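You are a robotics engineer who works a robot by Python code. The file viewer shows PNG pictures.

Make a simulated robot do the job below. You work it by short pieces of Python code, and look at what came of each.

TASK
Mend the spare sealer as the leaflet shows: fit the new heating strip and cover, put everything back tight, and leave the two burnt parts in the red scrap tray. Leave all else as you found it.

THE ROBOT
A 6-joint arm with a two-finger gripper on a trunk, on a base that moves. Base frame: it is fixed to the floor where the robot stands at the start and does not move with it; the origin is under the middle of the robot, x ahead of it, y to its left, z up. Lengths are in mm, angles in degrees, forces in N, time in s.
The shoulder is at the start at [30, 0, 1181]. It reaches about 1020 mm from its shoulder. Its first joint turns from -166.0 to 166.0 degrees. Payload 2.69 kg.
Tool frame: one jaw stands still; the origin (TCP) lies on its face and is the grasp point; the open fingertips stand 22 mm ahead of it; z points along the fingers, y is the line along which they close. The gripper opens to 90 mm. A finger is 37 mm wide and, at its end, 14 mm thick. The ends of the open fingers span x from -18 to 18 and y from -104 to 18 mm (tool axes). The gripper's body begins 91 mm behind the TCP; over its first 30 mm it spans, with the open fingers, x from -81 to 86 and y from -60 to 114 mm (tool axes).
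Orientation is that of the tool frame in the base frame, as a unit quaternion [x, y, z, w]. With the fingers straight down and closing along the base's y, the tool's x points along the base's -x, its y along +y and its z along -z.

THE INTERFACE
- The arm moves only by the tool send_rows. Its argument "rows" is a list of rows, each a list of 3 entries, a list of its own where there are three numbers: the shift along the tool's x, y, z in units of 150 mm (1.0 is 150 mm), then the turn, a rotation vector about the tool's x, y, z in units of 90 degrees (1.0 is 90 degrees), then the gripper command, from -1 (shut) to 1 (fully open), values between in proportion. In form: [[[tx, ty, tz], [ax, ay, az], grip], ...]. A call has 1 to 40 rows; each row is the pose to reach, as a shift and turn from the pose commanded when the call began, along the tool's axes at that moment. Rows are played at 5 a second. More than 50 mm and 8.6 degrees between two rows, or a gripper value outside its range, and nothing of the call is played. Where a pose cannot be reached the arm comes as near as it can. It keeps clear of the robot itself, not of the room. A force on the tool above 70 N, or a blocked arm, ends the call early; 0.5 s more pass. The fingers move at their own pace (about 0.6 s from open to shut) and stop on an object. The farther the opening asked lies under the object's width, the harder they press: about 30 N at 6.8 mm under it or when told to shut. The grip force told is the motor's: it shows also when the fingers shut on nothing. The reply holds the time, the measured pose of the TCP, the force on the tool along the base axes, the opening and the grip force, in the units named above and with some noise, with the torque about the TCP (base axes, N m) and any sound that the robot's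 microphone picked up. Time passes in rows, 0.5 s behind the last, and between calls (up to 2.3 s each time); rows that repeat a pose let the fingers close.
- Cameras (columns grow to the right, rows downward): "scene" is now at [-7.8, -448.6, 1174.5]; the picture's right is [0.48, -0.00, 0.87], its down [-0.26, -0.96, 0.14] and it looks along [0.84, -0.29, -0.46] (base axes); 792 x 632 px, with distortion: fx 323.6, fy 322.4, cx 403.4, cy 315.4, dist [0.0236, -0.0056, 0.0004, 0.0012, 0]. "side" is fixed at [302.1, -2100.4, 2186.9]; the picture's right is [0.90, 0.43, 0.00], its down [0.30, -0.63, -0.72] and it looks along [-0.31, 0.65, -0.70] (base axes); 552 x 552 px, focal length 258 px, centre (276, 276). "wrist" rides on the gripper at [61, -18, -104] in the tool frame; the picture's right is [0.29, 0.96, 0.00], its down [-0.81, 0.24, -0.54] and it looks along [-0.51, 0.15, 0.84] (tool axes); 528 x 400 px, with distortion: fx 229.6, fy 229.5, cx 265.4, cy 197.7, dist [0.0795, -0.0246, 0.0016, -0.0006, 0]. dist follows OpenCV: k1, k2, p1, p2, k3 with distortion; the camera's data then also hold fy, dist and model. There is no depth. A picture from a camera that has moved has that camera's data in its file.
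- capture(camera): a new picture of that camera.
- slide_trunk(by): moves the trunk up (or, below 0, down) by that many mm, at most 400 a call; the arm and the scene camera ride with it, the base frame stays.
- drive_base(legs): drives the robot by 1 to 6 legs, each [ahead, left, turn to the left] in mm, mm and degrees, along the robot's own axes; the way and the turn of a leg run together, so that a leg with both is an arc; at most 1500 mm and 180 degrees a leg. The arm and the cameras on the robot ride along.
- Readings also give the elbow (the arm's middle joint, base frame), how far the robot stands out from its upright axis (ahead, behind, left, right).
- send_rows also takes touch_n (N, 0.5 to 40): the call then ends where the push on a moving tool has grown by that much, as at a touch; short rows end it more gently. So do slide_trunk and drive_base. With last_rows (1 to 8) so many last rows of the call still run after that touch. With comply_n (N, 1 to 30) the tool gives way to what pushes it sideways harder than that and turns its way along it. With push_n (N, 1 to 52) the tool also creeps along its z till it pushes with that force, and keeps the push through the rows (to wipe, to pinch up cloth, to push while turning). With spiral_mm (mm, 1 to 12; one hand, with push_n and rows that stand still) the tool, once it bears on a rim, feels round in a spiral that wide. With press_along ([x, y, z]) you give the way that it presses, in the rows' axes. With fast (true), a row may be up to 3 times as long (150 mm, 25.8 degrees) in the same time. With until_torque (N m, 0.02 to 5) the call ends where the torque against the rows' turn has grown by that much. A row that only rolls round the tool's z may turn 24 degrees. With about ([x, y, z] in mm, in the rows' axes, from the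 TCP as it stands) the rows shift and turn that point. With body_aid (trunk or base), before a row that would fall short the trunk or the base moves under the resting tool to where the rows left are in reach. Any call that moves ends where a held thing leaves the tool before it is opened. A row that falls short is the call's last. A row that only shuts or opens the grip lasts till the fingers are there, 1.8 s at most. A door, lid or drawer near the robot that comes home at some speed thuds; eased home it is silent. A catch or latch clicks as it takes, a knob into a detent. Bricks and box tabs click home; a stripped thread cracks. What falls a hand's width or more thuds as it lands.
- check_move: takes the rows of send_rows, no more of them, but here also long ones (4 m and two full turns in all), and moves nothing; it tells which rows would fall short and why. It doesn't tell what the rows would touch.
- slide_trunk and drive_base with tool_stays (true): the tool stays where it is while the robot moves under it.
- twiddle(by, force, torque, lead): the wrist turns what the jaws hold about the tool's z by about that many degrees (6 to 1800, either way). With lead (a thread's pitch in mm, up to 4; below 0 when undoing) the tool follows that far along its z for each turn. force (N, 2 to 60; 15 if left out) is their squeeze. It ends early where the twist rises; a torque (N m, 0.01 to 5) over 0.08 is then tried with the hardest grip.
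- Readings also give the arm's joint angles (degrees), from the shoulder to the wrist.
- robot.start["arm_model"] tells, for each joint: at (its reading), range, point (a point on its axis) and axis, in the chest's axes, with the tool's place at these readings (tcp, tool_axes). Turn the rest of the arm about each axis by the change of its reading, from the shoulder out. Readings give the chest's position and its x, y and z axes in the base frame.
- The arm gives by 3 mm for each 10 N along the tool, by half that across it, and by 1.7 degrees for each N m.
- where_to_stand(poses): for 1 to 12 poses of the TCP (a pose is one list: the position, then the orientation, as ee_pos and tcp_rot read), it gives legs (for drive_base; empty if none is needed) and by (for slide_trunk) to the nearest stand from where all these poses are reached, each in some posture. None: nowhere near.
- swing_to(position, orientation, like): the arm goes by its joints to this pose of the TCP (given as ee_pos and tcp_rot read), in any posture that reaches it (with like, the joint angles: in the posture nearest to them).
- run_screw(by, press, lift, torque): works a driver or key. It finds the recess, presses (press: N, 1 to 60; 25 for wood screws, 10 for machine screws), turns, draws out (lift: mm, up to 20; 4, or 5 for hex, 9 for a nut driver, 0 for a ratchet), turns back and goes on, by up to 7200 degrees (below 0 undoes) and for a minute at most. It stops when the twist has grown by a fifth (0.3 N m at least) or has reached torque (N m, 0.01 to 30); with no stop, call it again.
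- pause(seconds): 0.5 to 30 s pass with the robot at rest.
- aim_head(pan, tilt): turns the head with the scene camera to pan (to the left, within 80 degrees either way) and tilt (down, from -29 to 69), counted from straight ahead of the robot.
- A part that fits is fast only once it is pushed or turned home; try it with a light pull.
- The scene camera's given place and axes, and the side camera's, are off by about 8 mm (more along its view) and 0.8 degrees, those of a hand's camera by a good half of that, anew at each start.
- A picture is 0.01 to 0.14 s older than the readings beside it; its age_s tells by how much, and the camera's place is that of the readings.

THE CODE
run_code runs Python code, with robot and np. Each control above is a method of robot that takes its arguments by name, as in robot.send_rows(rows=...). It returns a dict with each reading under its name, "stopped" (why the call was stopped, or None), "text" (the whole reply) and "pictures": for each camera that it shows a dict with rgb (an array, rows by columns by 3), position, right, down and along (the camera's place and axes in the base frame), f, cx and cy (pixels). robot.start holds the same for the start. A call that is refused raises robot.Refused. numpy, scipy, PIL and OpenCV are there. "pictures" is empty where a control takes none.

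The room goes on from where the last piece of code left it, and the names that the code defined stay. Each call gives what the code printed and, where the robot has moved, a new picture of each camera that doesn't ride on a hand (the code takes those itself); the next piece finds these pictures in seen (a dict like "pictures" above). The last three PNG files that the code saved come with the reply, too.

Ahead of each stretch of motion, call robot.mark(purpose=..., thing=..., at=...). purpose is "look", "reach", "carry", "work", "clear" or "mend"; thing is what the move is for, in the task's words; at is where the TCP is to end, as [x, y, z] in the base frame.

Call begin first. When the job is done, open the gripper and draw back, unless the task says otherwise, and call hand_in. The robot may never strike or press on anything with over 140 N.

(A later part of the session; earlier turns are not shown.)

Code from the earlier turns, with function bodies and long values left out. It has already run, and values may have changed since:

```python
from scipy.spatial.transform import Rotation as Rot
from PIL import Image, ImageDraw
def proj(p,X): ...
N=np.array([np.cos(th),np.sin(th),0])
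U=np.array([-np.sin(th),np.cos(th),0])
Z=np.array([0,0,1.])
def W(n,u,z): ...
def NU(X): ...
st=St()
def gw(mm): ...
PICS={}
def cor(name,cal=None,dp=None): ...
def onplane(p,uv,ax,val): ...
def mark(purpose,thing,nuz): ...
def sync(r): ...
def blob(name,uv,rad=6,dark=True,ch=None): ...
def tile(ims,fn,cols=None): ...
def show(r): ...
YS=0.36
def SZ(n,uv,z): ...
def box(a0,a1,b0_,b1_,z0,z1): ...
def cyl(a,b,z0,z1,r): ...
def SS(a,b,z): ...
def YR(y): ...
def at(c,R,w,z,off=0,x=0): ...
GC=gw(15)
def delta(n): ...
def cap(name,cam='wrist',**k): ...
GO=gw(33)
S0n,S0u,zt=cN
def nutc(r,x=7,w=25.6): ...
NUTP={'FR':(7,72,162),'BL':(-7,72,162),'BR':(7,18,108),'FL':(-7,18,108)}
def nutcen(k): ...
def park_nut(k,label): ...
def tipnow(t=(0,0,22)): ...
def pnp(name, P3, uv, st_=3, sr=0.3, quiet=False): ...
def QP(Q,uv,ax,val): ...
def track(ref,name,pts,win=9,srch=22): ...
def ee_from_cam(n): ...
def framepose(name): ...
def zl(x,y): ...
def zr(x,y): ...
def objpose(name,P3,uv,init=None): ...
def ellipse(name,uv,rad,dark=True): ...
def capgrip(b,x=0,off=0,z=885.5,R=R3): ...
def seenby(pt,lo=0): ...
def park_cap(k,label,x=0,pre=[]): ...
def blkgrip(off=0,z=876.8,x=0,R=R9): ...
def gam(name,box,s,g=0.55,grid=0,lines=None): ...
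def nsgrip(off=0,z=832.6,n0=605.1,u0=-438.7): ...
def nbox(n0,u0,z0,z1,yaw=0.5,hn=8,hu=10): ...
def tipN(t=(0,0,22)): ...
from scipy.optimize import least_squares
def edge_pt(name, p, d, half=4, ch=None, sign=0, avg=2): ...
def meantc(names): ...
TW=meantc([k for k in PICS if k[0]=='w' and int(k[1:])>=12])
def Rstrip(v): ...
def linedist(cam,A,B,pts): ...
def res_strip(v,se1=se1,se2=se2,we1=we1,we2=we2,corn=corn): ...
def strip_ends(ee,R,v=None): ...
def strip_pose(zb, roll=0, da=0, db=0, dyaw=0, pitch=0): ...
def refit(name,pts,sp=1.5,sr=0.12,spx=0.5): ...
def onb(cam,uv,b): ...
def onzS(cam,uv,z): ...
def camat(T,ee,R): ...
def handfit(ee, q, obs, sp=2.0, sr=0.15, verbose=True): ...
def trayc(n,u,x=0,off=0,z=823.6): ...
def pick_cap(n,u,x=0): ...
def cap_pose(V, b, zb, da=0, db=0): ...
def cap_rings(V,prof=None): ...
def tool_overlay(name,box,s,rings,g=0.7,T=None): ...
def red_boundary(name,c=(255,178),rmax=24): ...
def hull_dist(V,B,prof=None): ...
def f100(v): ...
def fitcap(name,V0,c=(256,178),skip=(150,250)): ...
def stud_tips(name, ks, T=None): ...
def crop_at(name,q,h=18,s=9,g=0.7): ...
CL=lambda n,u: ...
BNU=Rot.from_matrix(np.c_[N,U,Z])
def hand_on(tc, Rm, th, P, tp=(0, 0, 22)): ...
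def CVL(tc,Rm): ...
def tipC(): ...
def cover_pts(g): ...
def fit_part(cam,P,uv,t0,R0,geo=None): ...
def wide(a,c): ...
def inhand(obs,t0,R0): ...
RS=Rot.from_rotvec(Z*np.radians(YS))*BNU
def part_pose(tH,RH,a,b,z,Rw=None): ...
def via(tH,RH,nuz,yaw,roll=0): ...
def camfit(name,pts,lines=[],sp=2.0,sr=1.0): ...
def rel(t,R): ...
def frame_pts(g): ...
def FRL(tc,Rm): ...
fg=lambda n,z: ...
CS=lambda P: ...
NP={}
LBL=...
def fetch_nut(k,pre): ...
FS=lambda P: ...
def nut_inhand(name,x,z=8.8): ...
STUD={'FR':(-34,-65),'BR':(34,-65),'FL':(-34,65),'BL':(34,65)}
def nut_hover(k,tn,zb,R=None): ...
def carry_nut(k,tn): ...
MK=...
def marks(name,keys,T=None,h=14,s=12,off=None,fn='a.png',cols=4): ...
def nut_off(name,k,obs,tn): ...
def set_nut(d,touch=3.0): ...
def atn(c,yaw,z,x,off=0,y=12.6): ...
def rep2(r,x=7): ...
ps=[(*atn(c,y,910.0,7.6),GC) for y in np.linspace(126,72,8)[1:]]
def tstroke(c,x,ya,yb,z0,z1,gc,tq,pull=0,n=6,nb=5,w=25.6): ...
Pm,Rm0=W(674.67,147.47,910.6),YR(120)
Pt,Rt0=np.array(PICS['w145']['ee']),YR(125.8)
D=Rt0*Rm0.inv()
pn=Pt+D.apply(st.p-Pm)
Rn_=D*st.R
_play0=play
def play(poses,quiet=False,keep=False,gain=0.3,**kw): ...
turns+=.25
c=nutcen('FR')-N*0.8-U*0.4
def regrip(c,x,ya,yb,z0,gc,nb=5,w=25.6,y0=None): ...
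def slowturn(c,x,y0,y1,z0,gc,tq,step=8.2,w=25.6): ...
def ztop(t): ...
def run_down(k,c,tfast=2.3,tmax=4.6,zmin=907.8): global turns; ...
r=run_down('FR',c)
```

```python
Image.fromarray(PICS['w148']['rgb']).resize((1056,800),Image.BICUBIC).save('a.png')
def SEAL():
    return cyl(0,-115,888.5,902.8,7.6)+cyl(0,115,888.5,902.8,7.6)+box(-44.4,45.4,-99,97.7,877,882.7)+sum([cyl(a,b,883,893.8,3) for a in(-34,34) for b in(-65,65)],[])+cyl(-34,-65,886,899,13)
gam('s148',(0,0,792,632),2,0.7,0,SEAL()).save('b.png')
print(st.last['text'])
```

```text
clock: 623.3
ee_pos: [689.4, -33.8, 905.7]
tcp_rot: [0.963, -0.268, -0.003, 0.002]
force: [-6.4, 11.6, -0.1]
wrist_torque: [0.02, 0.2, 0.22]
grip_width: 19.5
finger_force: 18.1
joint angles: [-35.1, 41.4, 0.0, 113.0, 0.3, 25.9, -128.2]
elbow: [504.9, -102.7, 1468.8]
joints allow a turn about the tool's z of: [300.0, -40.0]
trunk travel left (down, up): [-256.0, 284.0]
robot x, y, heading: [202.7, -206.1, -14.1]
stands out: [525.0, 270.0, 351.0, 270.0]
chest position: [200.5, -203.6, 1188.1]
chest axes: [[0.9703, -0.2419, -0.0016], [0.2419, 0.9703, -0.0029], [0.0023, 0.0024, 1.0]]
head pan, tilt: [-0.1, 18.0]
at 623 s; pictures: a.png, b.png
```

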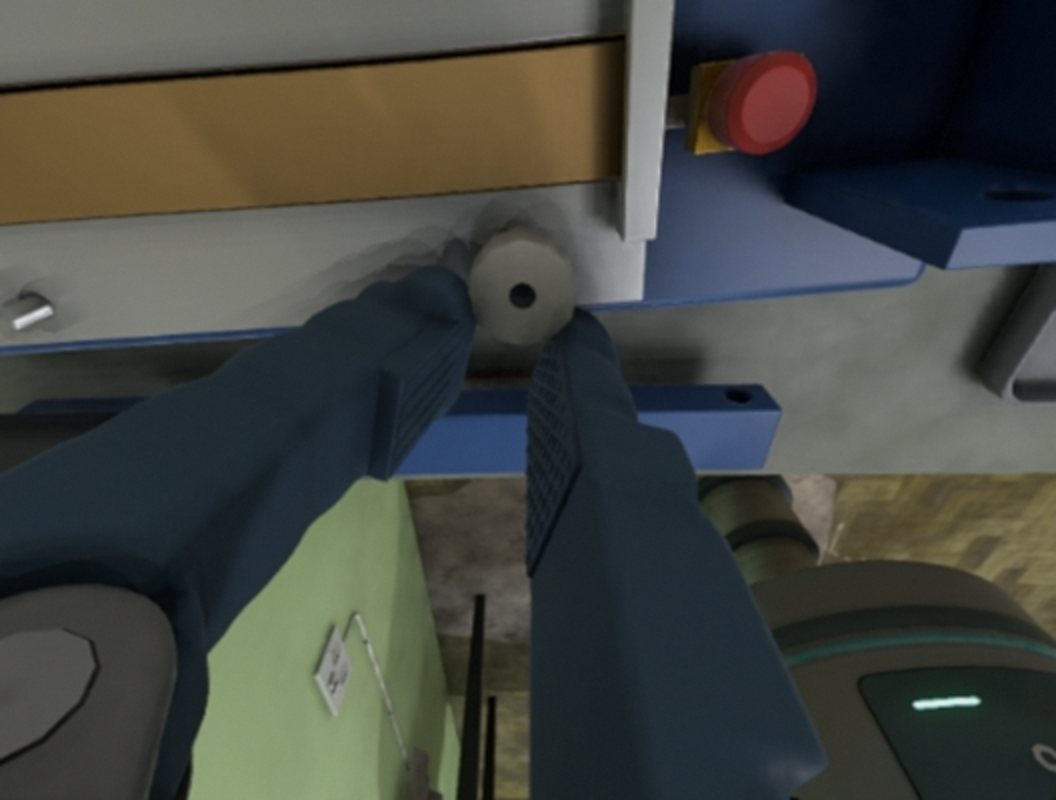

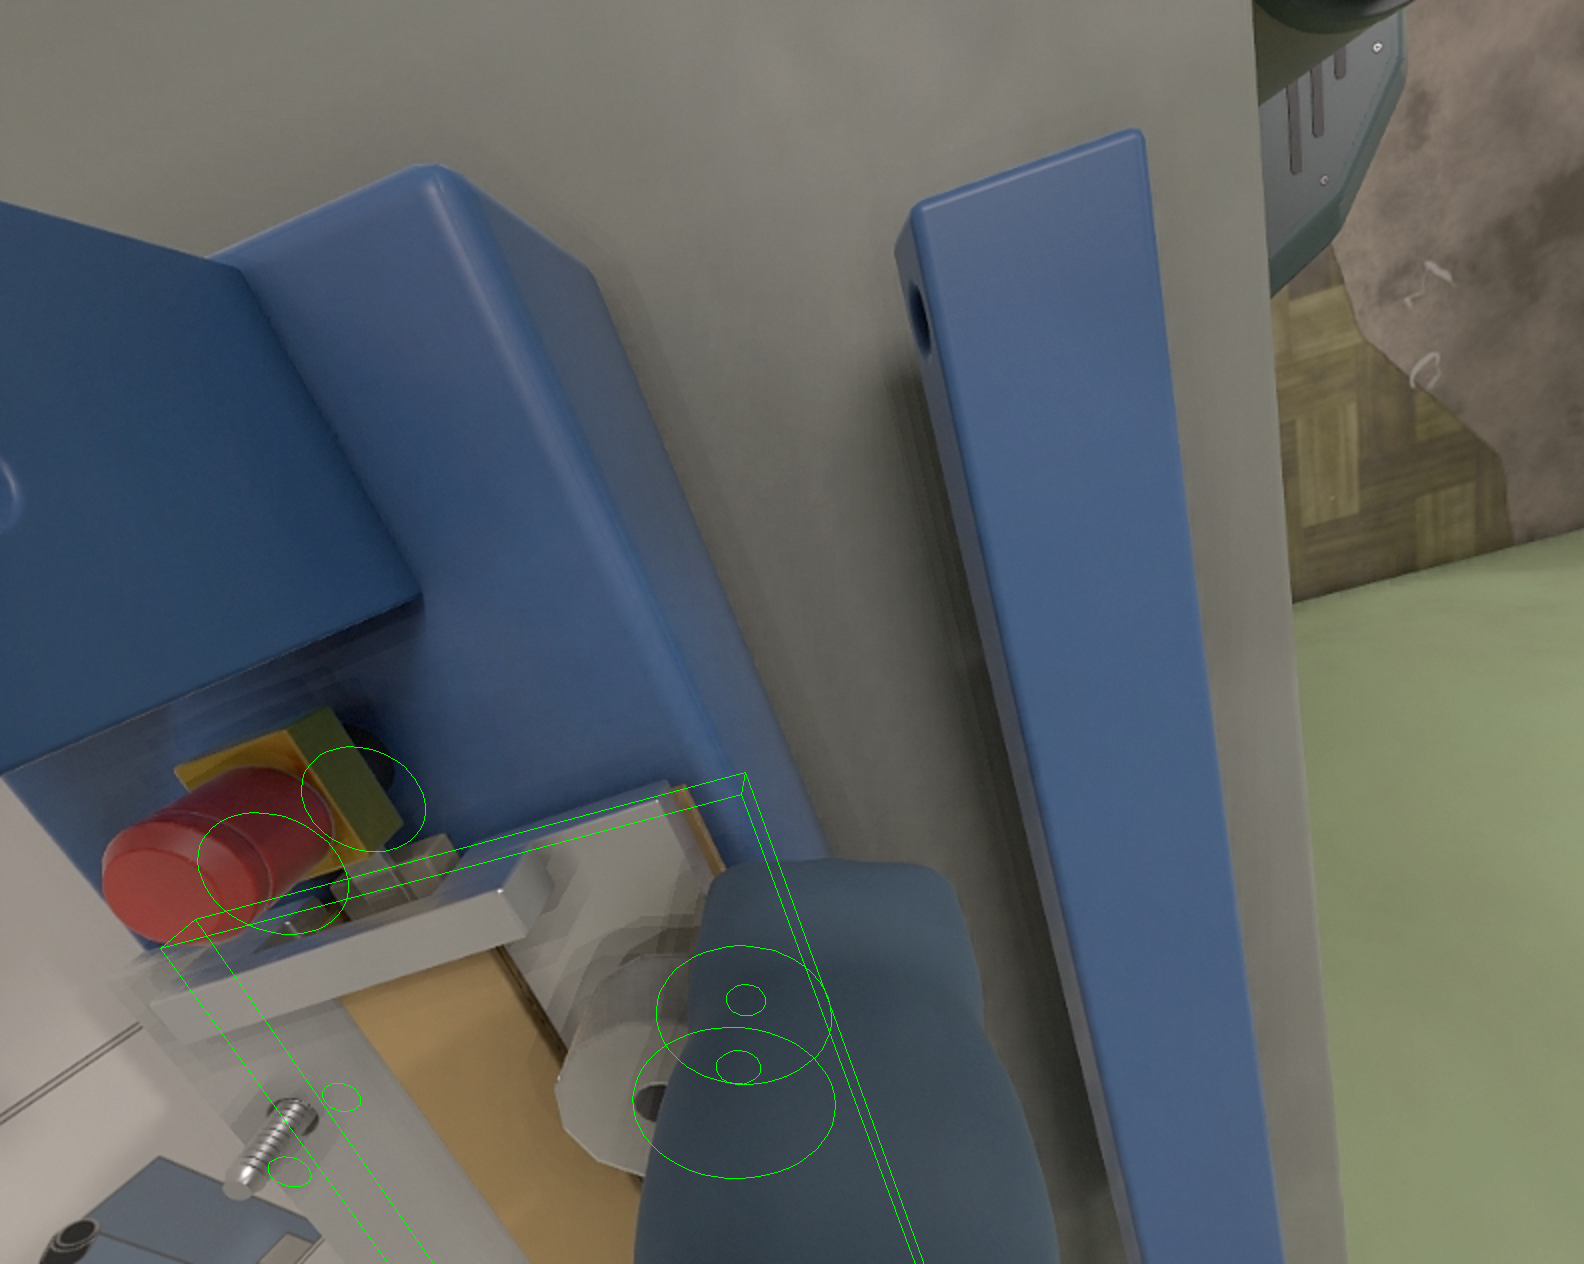

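```python
tile([gam('w148',(300,100,345,165),8,0.7,10),gam('w148',(360,15,420,85),8,0.7,10),gam('w148',(235,110,295,180),8,0.7,10),gam('w148',(0,130,50,180),8,0.7,10),
      gam('s148',(310,380,360,420),8,0.7,10),gam('s148',(100,540,170,605),7,0.7,10),gam('s148',(45,400,125,480),6,0.7,10),gam('s148',(230,425,290,485),8,0.7,10)],'a.png',cols=4)
```

```text
at 623 s; pictures: a.png
```

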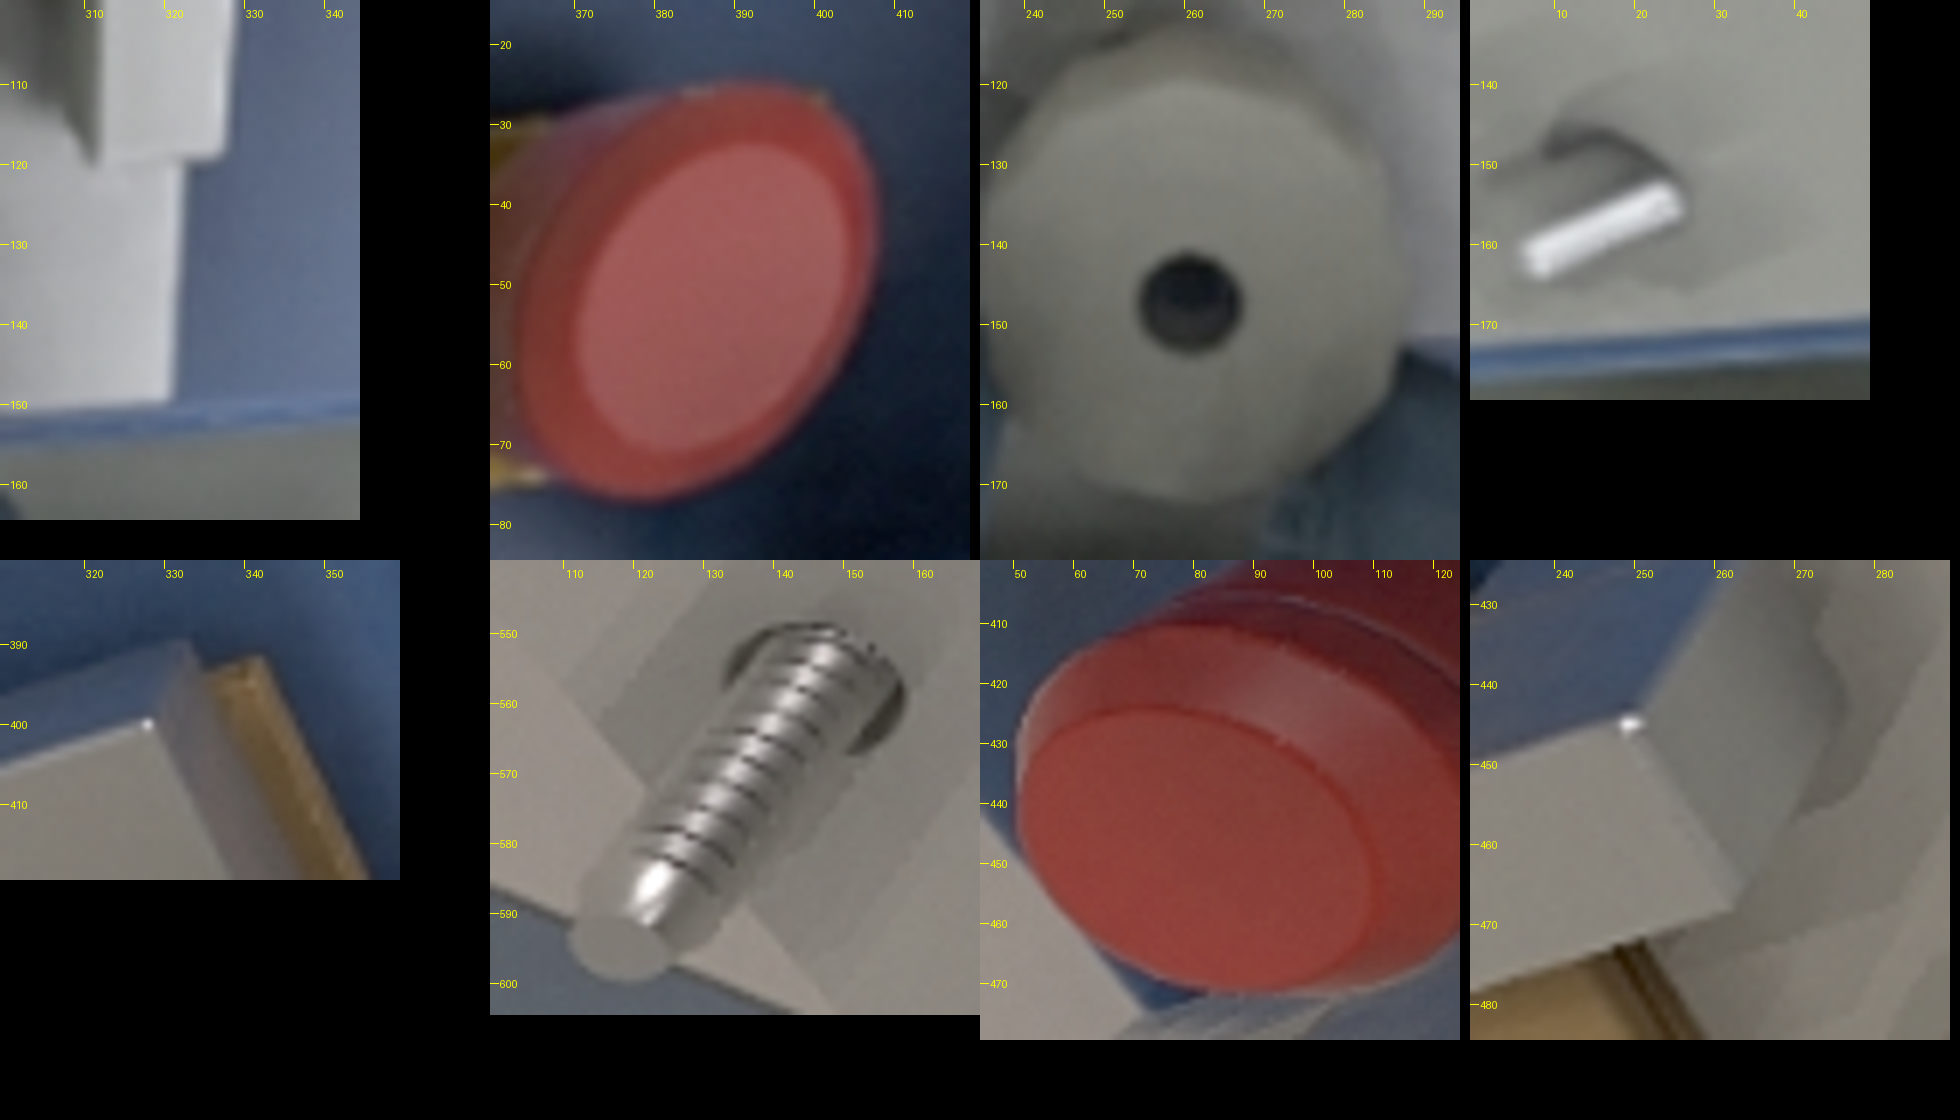

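```python
SE0=(S0n,S0u,YS); print(SE0)
def sealer_fit(obs,lines=[],apply=True):
    # obs: (picture, sealer point, uv); solves the sealer's place on the bench
    global S0n,S0u,YS,RS
    old=(S0n,S0u,YS)
    def fn(v):
        global S0n,S0u,YS
        S0n,S0u,YS=v[:3]; e=[]
        for n,X,uv in obs:
            X=np.array(MK[X] if isinstance(X,str) else X,float)+[0,0,v[3]]; e+=list(proj(cor(n),[SS(*X)])[0]-uv)
        for n,A,B,uv in lines: e+=linedist(cor(n),SS(*A)+Z*v[3],SS(*B)+Z*v[3],uv)
        return np.r_[e,v[3]]
    f=least_squares(fn,[*old,0],jac=lambda v:np.stack([(fn(v+e*.02)-fn(v-e*.02))/.04 for e in np.eye(4)],1))
    print('sealer',f.x.round(2),'moved',(f.x[:3]-old).round(2),'res',f.fun.round(1))
    S0n,S0u,YS=f.x[:3] if apply else old; RS=Rot.from_rotvec(Z*np.radians(YS))*BNU
sealer_fit([('w148','cFR',(320.7,149.6)),('w148','bFR',(327.4,119)),('w148','iFR',(311.5,120)),('w148','capR',(387.3,51.5)),
            ('s148','cFR',(328.3,399.8)),('s148','sBR',(118.7,594.5)),('s148','capR',(80,447.5)),('s148','bFR',(249.7,444.6))],
           [('w148',MK['cFR'],MK['cFL'],[(2,171.7),(45,169.6),(305,150.3)])])
nt=onplane(TW,(260.6,147.3),2,7.5); print('nut in hand',nt.round(1),'stud in hand',Rot.from_quat(PICS['w148']['q']).inv().apply(SS(-34,-65,899)-np.array(PICS['w148']['ee'])).round(1))
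print('stud',NU(SS(-34,-65,0)).round(1),'was',NU(c).round(1))
```

```text
(np.float64(723.5221229927815), np.float64(212.76454994547387), 0.36)
sealer [729.37 211.53   3.79   0.17] moved [ 5.85 -1.24  3.43] res [-2.5  0.9 -2.9  2.  -3.7  2.5 -8.3  3.2 -3.1 -4.  -3.2  0.6 -1.1  0.9 -3.4 -4.8  0.2 -0.6  1.2  0.2]
nut in hand [ 21.9 -10.4   7.5] stud in hand [ 21.  -12.3   6.5]
stud [699.7 144.4   0. ] was [689.4 147.4   0. ]
at 623 s; pictures: none, as the robot has not moved
```

```python
mark('mend',LBL['FR'],NU(st.p+st.R.apply([4,4,-2])))
p=st.p+st.R.apply([4,3.5,0])+Z*1.5
r=play([(st.p,st.R,gw(36)),(p,st.R,gw(36))],keep=True)
cap('w149'); cap('s149','scene')
print(NU(st.p)-NU(r['ee_pos']))
marks('w149',['cFR','bFR','iFR','capR'],off=np.zeros(3),h=20,s=9)
print(nut_inhand('w149',17.5,7.5))
```

```text
t 626.5 nuz [682.14 130.65 908.1 ] cmd [681.63 132.73 909.31] yaw 162.6 lean n -0.00 u -0.11 F [ 0.73 -0.43  0.1 ] T [ 0.   -0.01 -0.04] w 36.2 ff 0.1
[-0.51  2.08  1.21]
[ 14.51 -17.5    7.5 ]
at 627 s; pictures: scene, side, a.png
```

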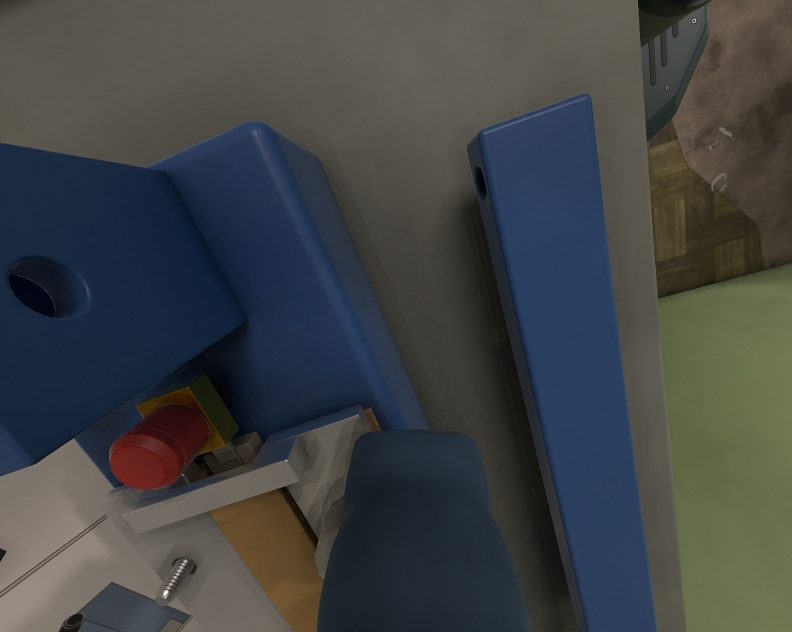

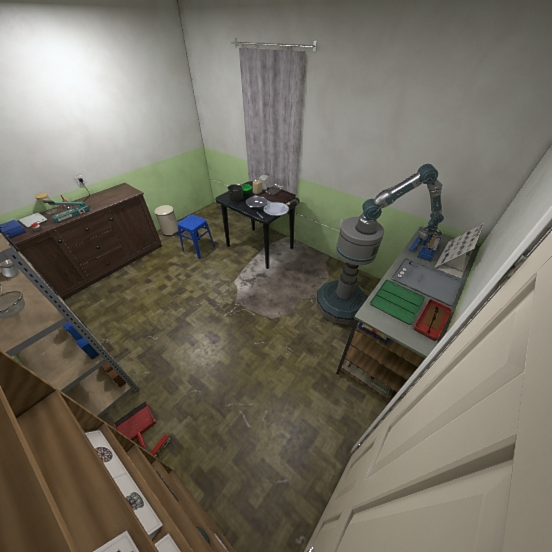

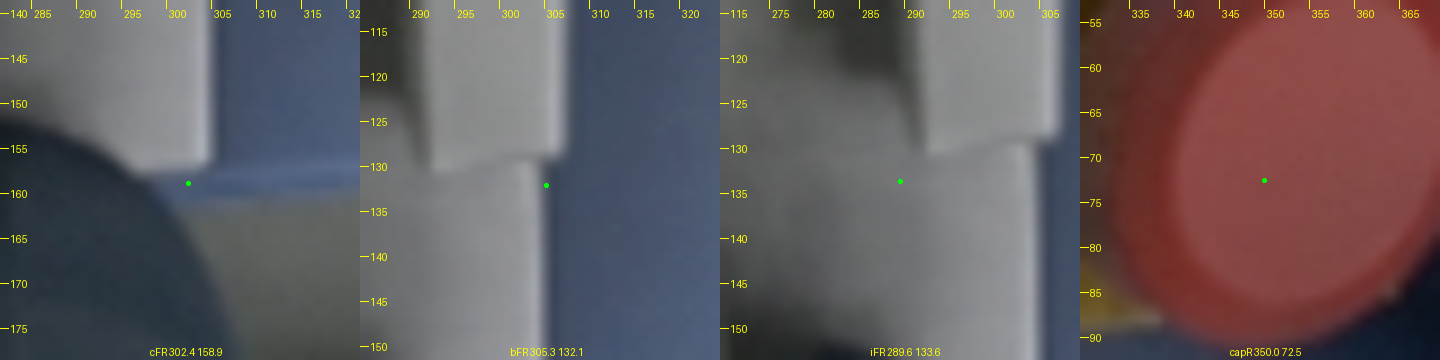

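```python
im=gam('w149',(0,150,60,200),8,0.7,10); tile([im,gam('w149',(215,125,285,190),8,0.7,10),gam('w149',(280,0,340,40),8,0.7,10)],'a.png')
sealer_fit([('w149','cFR',(305,156.6)),('w149','bFR',(307.3,128.8)),('w149','iFR',(292,130.6)),('w149','capR',(355,69.5))],apply=False)
def clearance(k,x,yaw,off):
    # smallest gap between the fingertips (below the bridge's top) and the near bridge, in the sealer frame
    a0,b0=STUD[k]; s=np.radians(yaw); X=np.array([-np.cos(s),-np.sin(s)]); Y=np.array([-np.sin(s),np.cos(s)]); pts=[]
    op=33 if off else 26
    for xx in np.linspace(-18,18,19):
        for yy in (0,6,12.5): pts.append((xx-x)*X+(yy+12.8+off)*Y)
    for xx in np.linspace(-16,16,17):
        for yy in (-7,0,7): pts.append((xx-x)*X+(-op-7+yy+12.8+off)*Y)
    P=np.array(pts)+[a0,b0]; sg=np.sign(b0)
    da=np.maximum(np.abs(P[:,0]-0.5)-25.9,0); db=np.maximum(np.abs(P[:,1]-(sg*94.4-0.6))-4,0)
    return np.hypot(da,db).min()
for k,x in (('FR',3.5),('BL',-3.5),('BR',3.5),('FL',-3.5),('FR',0),('BR',0)):
    rng=range(60,170,4) if k in('FR','BL') else range(10,120,4)
    print(k,x,[(y,round(min(clearance(k,x,y,0),clearance(k,x,y,2.6)),1)) for y in rng if min(clearance(k,x,y,0),clearance(k,x,y,2.6))<6])
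```

```text
sealer [733.13 209.53   2.65  -0.11] moved [ 3.76 -2.   -1.14] res [-0.8  0.1  0.7  0.5  0.2 -0.1 -0.2 -0.3 -0.1]
FR 3.5 [(60, np.float64(0.0)), (64, np.float64(0.9)), (68, np.float64(2.6)), (72, np.float64(4.3)), (152, np.float64(5.3)), (156, np.float64(4.1)), (160, np.float64(2.5)), (164, np.float64(1.5)), (168, np.float64(0.0))]
BL -3.5 [(60, np.float64(0.0)), (64, np.float64(0.0)), (68, np.float64(0.9)), (72, np.float64(2.4)), (76, np.float64(4.0)), (80, np.float64(5.7)), (152, np.float64(5.9)), (156, np.float64(4.6)), (160, np.float64(3.2)), (164, np.float64(2.3)), (168, np.float64(0.5))]
BR 3.5 [(10, np.float64(0.0)), (14, np.float64(1.4)), (18, np.float64(3.3)), (22, np.float64(4.4)), (26, np.float64(5.7)), (106, np.float64(4.4)), (110, np.float64(2.8)), (114, np.float64(1.4)), (118, np.float64(0.1))]
FL -3.5 [(10, np.float64(0.0)), (14, np.float64(0.5)), (18, np.float64(1.4)), (22, np.float64(2.9)), (26, np.float64(4.1)), (30, np.float64(5.6)), (106, np.float64(4.1)), (110, np.float64(2.2)), (114, np.float64(0.5)), (118, np.float64(0.0))]
FR 0 [(60, np.float64(0.0)), (64, np.float64(0.0)), (68, np.float64(0.0)), (72, np.float64(1.0)), (76, np.float64(2.8)), (80, np.float64(4.8)), (140, np.float64(5.4)), (144, np.float64(4.3)), (148, np.float64(3.3)), (152, np.float64(1.8)), (156, np.float64(0.9)), (160, np.float64(0.0)), (164, np.float64(0.0)), (168, np.float64(0.0))]
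BR 0 [(10, np.float64(0.0)), (14, np.float64(0.0)), (18, np.float64(0.0)), (22, np.float64(1.3)), (26, np.float64(2.2)), (30, np.float64(3.8)), (34, np.float64(4.8)), (98, np.float64(4.3)), (102, np.float64(2.6)), (106, np.float64(1.0)), (110, np.float64(0.0)), (114, np.float64(0.0)), (118, np.float64(0.0))]
at 627 s; pictures: a.png
```

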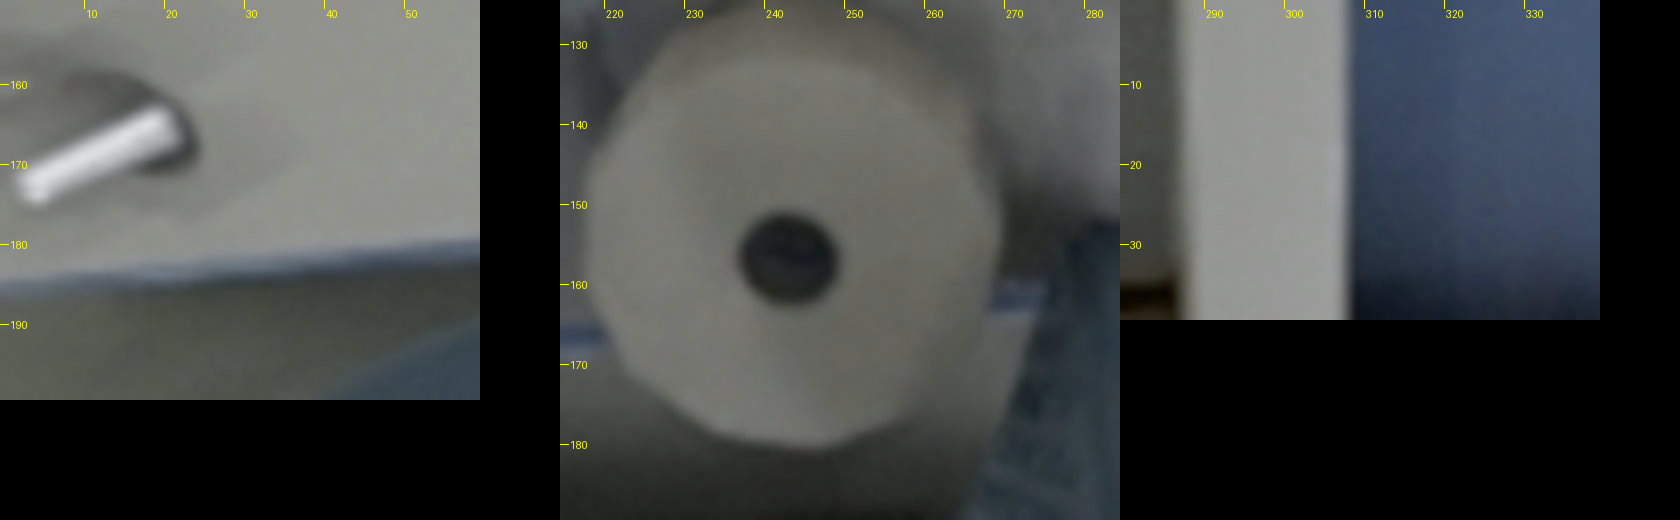

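```python
import inspect, types
sync(st.last)
print(st.p, NU(st.p))
names=[k for k,v in globals().items() if isinstance(v,types.FunctionType)]
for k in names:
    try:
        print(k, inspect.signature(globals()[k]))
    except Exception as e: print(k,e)
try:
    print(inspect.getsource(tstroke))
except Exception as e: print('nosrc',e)
cap('wrist','w150') if False else None
print(list(PICS)[-6:])
print(MK)
print(STUD,NP,NUTP)
```

```text
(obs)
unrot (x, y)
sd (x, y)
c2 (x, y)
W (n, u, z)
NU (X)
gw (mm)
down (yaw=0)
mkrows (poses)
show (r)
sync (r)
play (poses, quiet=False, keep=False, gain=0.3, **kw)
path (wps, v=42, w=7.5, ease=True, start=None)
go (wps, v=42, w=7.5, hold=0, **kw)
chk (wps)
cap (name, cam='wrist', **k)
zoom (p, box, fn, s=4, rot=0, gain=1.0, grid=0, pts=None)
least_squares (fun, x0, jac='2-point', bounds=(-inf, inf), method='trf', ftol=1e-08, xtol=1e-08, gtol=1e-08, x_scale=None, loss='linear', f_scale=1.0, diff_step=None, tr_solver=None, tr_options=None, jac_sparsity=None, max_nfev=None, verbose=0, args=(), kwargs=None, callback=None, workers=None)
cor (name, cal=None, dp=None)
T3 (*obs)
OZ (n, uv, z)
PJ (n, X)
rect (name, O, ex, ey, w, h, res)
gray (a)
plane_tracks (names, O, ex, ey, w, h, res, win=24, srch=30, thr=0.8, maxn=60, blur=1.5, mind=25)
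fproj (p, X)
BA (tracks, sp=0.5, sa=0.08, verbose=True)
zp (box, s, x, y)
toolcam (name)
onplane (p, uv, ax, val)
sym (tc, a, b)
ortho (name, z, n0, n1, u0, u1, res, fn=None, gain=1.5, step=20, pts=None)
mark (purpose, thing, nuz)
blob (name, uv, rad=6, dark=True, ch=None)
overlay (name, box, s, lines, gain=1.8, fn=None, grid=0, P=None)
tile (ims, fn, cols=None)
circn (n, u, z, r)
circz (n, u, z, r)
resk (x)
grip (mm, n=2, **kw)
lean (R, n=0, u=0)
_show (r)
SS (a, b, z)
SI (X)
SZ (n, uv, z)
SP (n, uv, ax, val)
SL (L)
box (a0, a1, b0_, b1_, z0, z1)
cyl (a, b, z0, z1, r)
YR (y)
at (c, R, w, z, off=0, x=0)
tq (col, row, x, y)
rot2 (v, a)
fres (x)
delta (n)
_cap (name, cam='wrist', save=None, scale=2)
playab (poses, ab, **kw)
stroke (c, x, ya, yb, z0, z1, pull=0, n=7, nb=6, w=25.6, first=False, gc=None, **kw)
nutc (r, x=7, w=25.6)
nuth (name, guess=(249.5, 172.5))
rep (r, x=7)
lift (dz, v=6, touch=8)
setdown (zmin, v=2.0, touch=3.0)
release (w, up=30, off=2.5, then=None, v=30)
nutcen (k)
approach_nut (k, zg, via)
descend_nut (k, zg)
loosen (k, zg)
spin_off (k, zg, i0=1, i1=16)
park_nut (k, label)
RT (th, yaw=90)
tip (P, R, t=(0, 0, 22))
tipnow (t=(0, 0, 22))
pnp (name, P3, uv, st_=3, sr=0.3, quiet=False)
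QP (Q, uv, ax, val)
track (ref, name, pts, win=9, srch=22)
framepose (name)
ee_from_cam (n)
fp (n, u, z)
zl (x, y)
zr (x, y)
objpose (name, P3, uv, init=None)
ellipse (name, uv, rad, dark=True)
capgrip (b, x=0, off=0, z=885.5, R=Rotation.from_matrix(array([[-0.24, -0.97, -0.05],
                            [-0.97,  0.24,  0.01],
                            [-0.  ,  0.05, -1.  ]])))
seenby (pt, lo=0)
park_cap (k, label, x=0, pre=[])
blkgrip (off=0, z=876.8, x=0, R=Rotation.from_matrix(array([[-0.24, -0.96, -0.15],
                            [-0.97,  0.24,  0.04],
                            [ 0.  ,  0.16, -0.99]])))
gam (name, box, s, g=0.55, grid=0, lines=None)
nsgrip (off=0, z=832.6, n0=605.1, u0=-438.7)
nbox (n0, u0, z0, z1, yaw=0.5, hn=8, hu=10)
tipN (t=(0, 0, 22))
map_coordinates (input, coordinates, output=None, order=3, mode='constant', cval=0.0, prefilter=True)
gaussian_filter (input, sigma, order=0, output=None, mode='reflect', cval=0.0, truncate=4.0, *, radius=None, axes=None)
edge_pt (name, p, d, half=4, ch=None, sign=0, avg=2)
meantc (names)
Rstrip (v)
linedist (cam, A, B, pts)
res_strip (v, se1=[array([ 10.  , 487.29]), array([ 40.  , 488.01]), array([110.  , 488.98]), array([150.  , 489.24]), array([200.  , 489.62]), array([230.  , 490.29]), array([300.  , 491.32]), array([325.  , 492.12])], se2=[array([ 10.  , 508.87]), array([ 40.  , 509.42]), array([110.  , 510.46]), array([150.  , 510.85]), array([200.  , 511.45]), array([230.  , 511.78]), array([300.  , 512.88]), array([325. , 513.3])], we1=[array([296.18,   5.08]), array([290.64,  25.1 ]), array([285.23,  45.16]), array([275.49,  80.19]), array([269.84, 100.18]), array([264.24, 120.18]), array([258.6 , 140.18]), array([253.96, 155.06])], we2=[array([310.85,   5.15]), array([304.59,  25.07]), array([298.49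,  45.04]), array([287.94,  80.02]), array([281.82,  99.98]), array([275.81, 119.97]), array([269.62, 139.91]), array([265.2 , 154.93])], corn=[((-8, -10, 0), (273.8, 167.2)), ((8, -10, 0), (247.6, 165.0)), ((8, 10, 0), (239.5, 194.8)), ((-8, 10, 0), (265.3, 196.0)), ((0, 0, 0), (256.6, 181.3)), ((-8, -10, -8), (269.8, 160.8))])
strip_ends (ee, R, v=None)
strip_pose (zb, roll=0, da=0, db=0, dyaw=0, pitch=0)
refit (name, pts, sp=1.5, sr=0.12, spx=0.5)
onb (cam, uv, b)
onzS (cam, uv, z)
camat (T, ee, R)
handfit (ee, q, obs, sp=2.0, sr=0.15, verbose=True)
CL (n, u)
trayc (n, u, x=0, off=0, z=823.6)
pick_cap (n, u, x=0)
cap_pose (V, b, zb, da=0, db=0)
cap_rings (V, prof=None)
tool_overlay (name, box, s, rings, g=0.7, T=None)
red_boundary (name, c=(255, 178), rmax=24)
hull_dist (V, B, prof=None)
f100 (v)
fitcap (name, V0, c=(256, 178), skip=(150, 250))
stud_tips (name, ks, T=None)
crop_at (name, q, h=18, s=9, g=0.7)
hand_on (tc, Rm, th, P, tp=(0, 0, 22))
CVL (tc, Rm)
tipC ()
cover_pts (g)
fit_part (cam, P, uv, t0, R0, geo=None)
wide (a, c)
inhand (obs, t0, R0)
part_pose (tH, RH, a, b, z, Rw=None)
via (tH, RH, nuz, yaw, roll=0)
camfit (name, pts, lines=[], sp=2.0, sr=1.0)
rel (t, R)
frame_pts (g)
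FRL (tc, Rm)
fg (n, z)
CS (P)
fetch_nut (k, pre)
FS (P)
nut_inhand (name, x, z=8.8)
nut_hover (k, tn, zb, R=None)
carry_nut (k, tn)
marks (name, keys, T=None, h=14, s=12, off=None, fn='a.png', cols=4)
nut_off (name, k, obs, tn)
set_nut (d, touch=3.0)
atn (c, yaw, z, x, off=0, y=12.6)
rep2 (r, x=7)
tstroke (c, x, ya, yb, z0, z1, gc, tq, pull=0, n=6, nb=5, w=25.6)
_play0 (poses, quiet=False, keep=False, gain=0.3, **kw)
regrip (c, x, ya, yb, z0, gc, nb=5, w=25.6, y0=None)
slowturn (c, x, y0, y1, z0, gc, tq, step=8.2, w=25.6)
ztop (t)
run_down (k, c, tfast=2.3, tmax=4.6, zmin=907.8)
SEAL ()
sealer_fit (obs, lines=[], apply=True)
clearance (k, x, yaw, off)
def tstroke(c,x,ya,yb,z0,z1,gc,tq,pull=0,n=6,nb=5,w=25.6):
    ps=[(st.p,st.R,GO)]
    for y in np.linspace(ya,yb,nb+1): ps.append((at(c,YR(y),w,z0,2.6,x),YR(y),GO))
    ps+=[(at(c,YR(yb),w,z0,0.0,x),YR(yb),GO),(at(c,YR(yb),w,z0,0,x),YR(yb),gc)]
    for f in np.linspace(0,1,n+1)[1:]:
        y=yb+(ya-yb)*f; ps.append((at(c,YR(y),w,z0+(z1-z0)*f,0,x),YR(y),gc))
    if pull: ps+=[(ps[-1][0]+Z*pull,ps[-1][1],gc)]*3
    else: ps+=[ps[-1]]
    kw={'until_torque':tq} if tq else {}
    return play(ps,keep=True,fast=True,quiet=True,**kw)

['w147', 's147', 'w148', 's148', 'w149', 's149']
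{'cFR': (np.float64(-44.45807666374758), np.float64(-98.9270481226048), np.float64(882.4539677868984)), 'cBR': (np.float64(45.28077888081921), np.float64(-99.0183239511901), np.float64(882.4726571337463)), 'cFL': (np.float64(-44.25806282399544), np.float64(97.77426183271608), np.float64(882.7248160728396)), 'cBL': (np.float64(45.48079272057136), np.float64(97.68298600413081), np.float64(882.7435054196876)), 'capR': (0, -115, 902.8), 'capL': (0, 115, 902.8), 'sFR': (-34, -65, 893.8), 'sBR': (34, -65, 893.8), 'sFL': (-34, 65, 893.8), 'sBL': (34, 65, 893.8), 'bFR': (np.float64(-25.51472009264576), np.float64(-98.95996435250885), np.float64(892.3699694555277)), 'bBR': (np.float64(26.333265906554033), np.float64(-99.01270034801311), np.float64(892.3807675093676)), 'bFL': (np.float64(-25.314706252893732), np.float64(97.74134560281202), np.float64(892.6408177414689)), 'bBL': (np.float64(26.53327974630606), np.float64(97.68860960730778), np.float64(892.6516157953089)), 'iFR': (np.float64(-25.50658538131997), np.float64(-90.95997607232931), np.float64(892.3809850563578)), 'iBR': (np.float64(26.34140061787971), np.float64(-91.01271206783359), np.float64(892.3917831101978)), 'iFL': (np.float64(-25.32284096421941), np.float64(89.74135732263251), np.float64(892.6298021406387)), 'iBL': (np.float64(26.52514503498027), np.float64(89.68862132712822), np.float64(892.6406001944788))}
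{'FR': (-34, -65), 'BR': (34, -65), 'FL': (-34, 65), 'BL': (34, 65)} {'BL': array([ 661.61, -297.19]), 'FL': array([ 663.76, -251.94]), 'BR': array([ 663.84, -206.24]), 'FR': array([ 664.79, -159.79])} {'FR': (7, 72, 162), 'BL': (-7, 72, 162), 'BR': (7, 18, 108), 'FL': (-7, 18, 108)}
at 627 s; pictures: none, as the robot has not moved
```

```python
cap('w150'); cap('s150','scene')
def NL(L): return [np.array([NU(x) for x in l]) for l in L]
S=SEAL(); print(type(S[0]),np.array(S[0]).shape, np.array(S[0])[0])
gam('w150',(0,0,528,400),2,0.7,20).save('a.png')
gam('s150',(0,0,792,632),1.5,0.7,40).save('b.png')
```

```text
<class 'list'> (49, 3) [744.56  97.28 888.5 ]
Traceback (most recent call last):
  File "code190", line 5, in <module>
    gam('s150',(0,0,792,632),1.5,0.7,40).save('b.png')
    ~~~^^^^^^^^^^^^^^^^^^^^^^^^^^^^^^^^^
  File "code94", line 3, in gam
    im=zoom(p,box,'/tmp/t.png',s=s,gain=1.0,grid=grid)
  File "code48", line 20, in zoom
    im=Image.fromarray(a).crop(box); im=im.resize((im.width*s,im.height*s),Image.BICUBIC)
                                        ~~~~~~~~~^^^^^^^^^^^^^^^^^^^^^^^^^^^^^^^^^^^^^^^^
TypeError: 'float' object cannot be interpreted as an integer
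at 627 s; pictures: a.png
```

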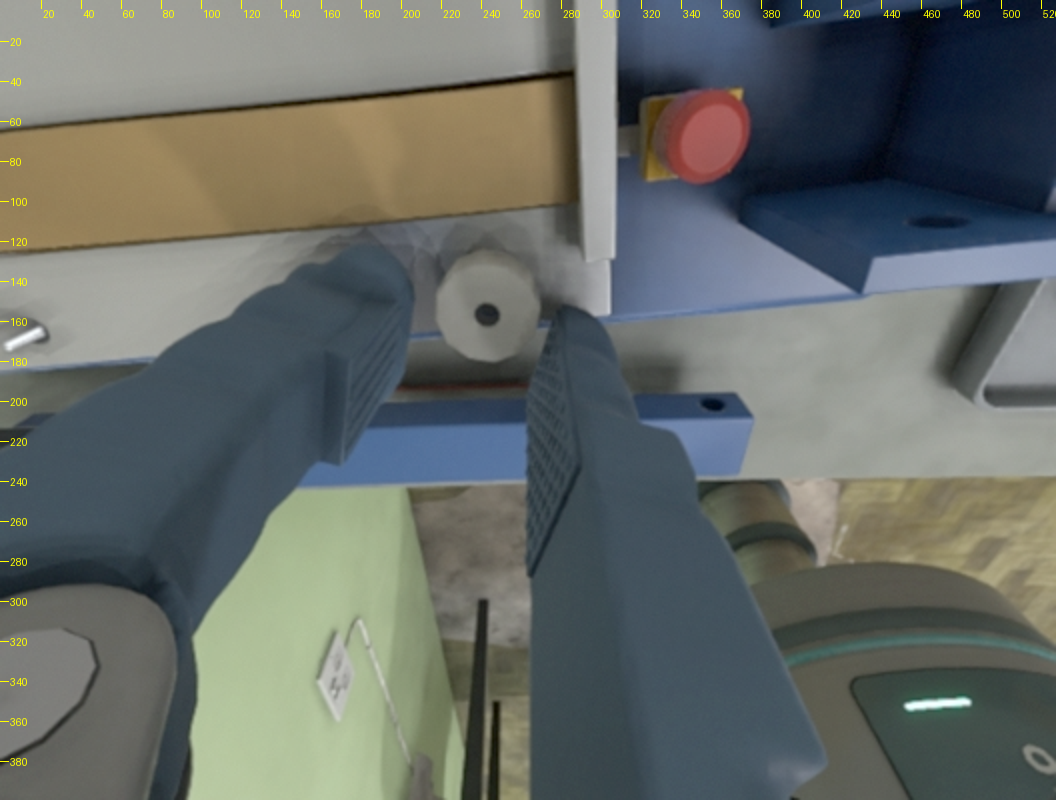

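```python
gam('s150',(0,0,792,632),2,0.7,40).save('b.png')
marks('w150',['cFR','bFR','iFR','capR','sFL'],h=16,s=10,off=np.zeros(3),cols=3)
print(PICS['w150']['ee'],NU(PICS['w150']['ee']))
```

```text
[693.2 -43.1 908.1] [682.14 130.65 908.1 ]
at 627 s; pictures: b.png, a.png
```

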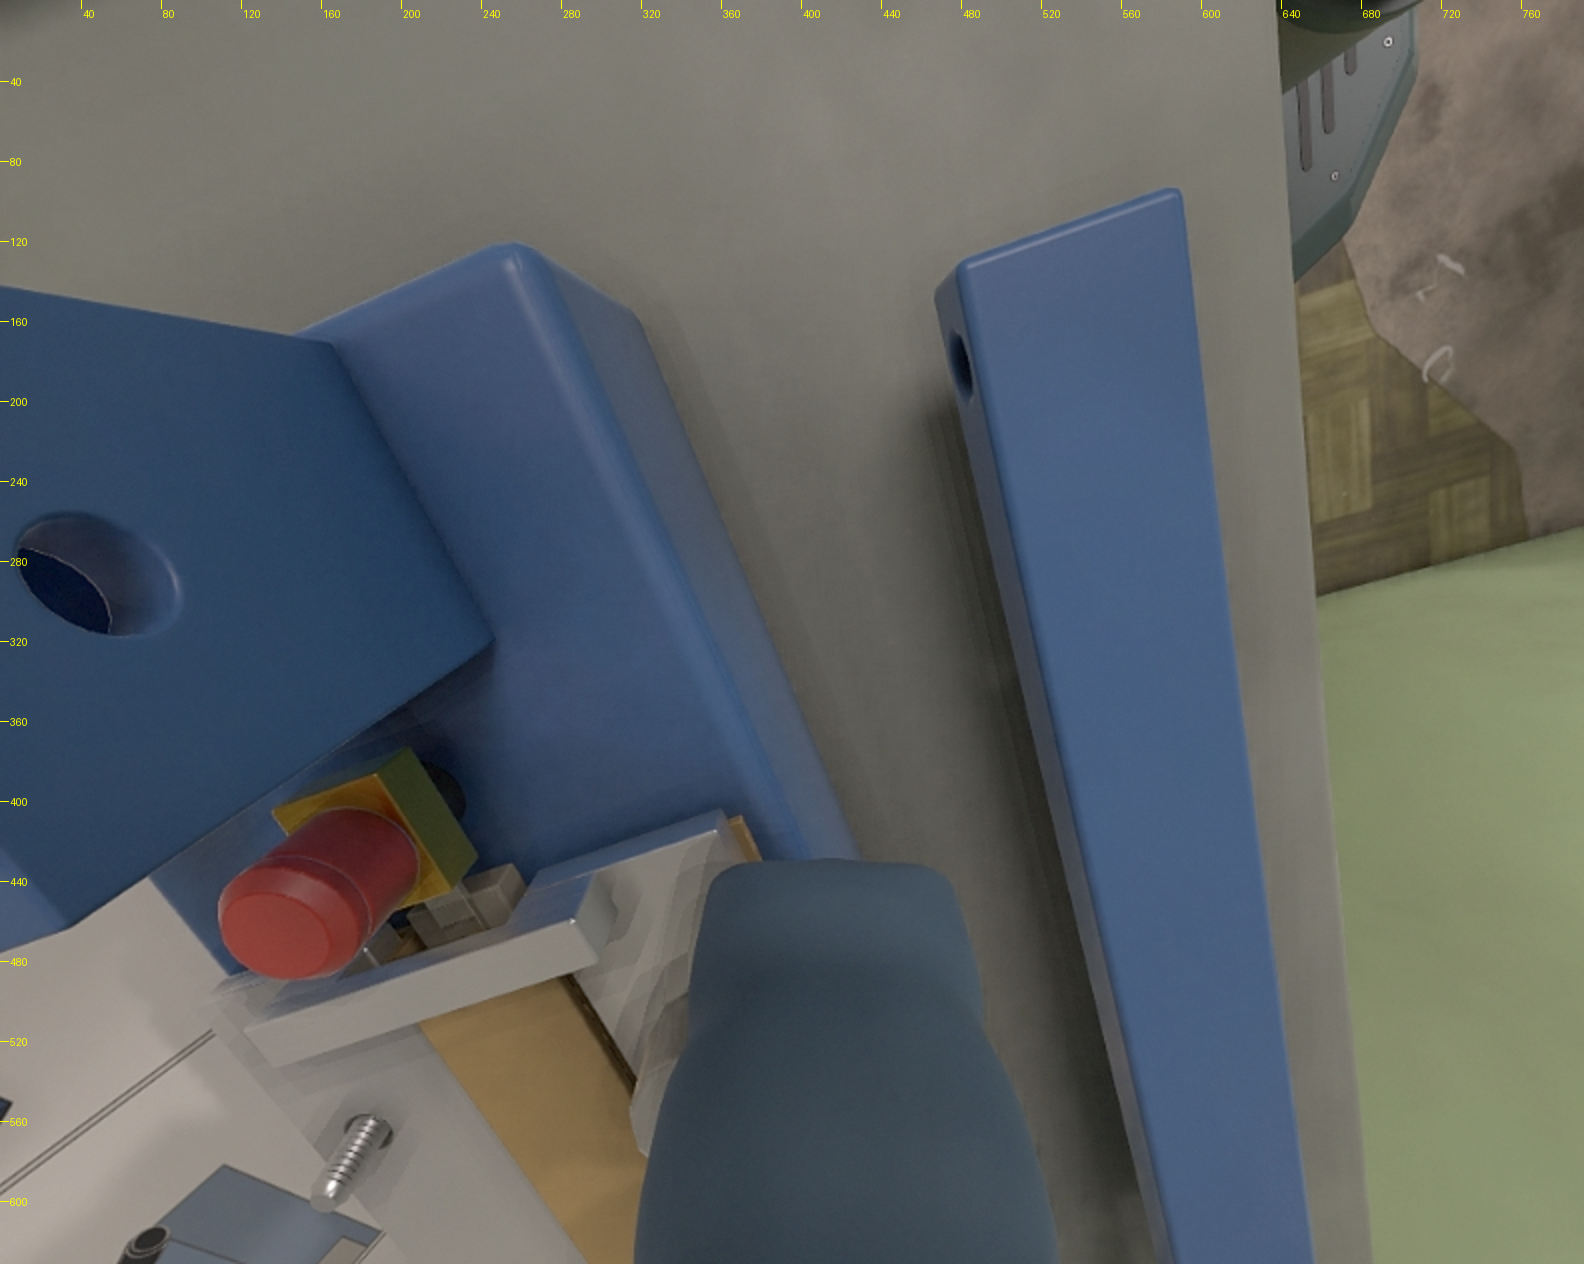

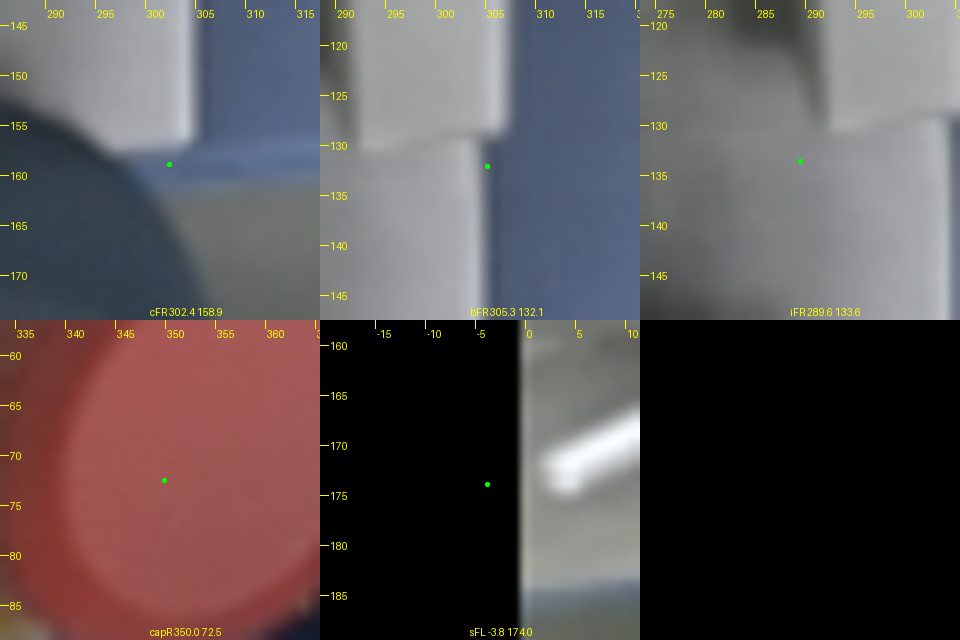

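```python
tile([gam('w150',(320,35,390,105),8,0.8,10),gam('w150',(205,115,275,185),8,0.8,10)],'a.png',cols=2)
print(delta('w150'))
```

```text
[-0.46  0.81 -0.26]
at 627 s; pictures: a.png
```

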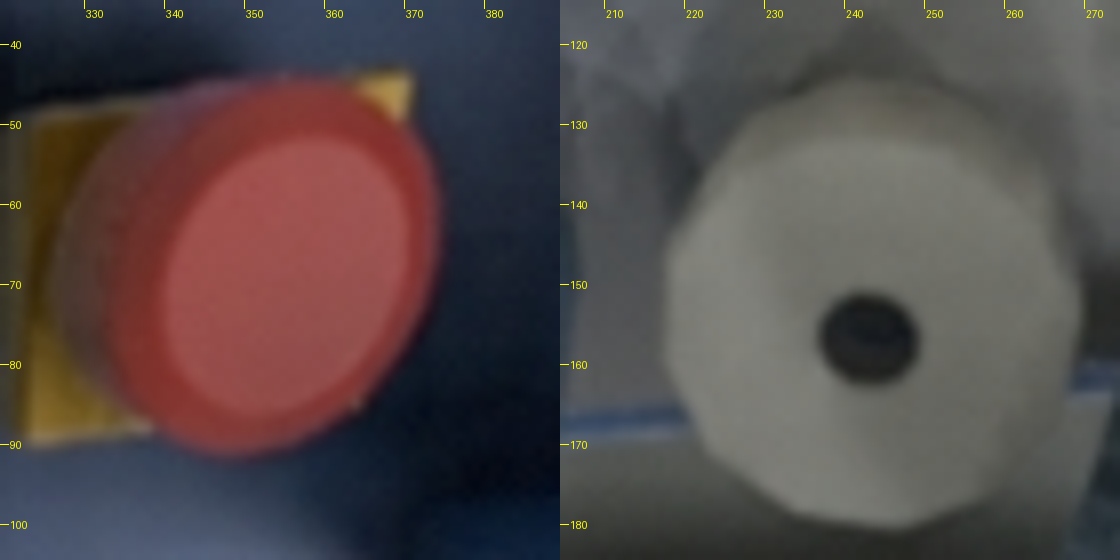

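```python
nb=blob('w150',(243,156.7),8); print(nb)
fe=[edge_pt('w150',(x,184.3-x*0.09),(0,1),half=3,ch=[1,0,0],sign=-1) for x in (4,20,40,55)]; print(fe)
obs=[('w150','cFR',(304.9,156.6)),('w150','bFR',(307.4,129.0)),('w150','iFR',(292.2,130.6)),('w150','capR',(355.3,69.3)),('w150','sFL',(3.2,173.0)),('w150',(-34,-65,899.6),nb)]
sealer_fit(obs,[('w150',MK['cFR'],MK['cFL'],fe)],apply=False)
we=[edge_pt('w150',(x,125.5-x*0.085),(0,1),half=4,ch=[1,0,-1],sign=-1) for x in (5,50,100,140,220,270)]
print([SZ('w150',p,882.7).round(1) for p in we])
we2=[edge_pt('w150',(x,64-x*0.1),(0,1),half=4,ch=[1,1,1],sign=-1) for x in (5,50,100,140,220,270)]
print([SZ('w150',p,882.7).round(1) for p in we2])
print([SZ('w150',p,882.7).round(1) for p in fe+[(304.9,156.6)]])
```

```text
(243.22915811854227, 156.99298742959454)
[array([  4.  , 184.47]), array([ 20.  , 183.86]), array([ 40.  , 181.68]), array([ 55.  , 179.69])]
sealer [729.86 209.84   4.41  -0.38] moved [ 0.49 -1.68  0.62] res [ 0.7  0.1  1.   0.5  0.5  0.6 -1.9 -0.8 -0.4  1.7  0.9  0.2 -0.3 -1.1 -0.8 -0.1 -0.4]
[array([-11.5,  55.6, 882.7]), array([-11.9,  32.5, 882.7]), array([-11.7,   6.5, 882.7]), array([-11.6, -14.3, 882.7]), array([-11.4, -56.3, 882.7]), array([-11.2, -82.5, 882.7])]
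[array([ 15. ,  36.7, 882.7]), array([ 15.1,  15.7, 882.7]), array([ 15.3,  -7.2, 882.7]), array([ 15.4, -25.5, 882.7]), array([ 15.7, -62.1, 882.7]), array([ 15.8, -84.7, 882.7])]
[array([-44.8,  79.9, 882.7]), array([-45.2,  70.6, 882.7]), array([-44.9,  58.5, 882.7]), array([-44.4,  49.3, 882.7]), array([ -42.6, -100.6,  882.7])]
at 627 s; pictures: none, as the robot has not moved
```

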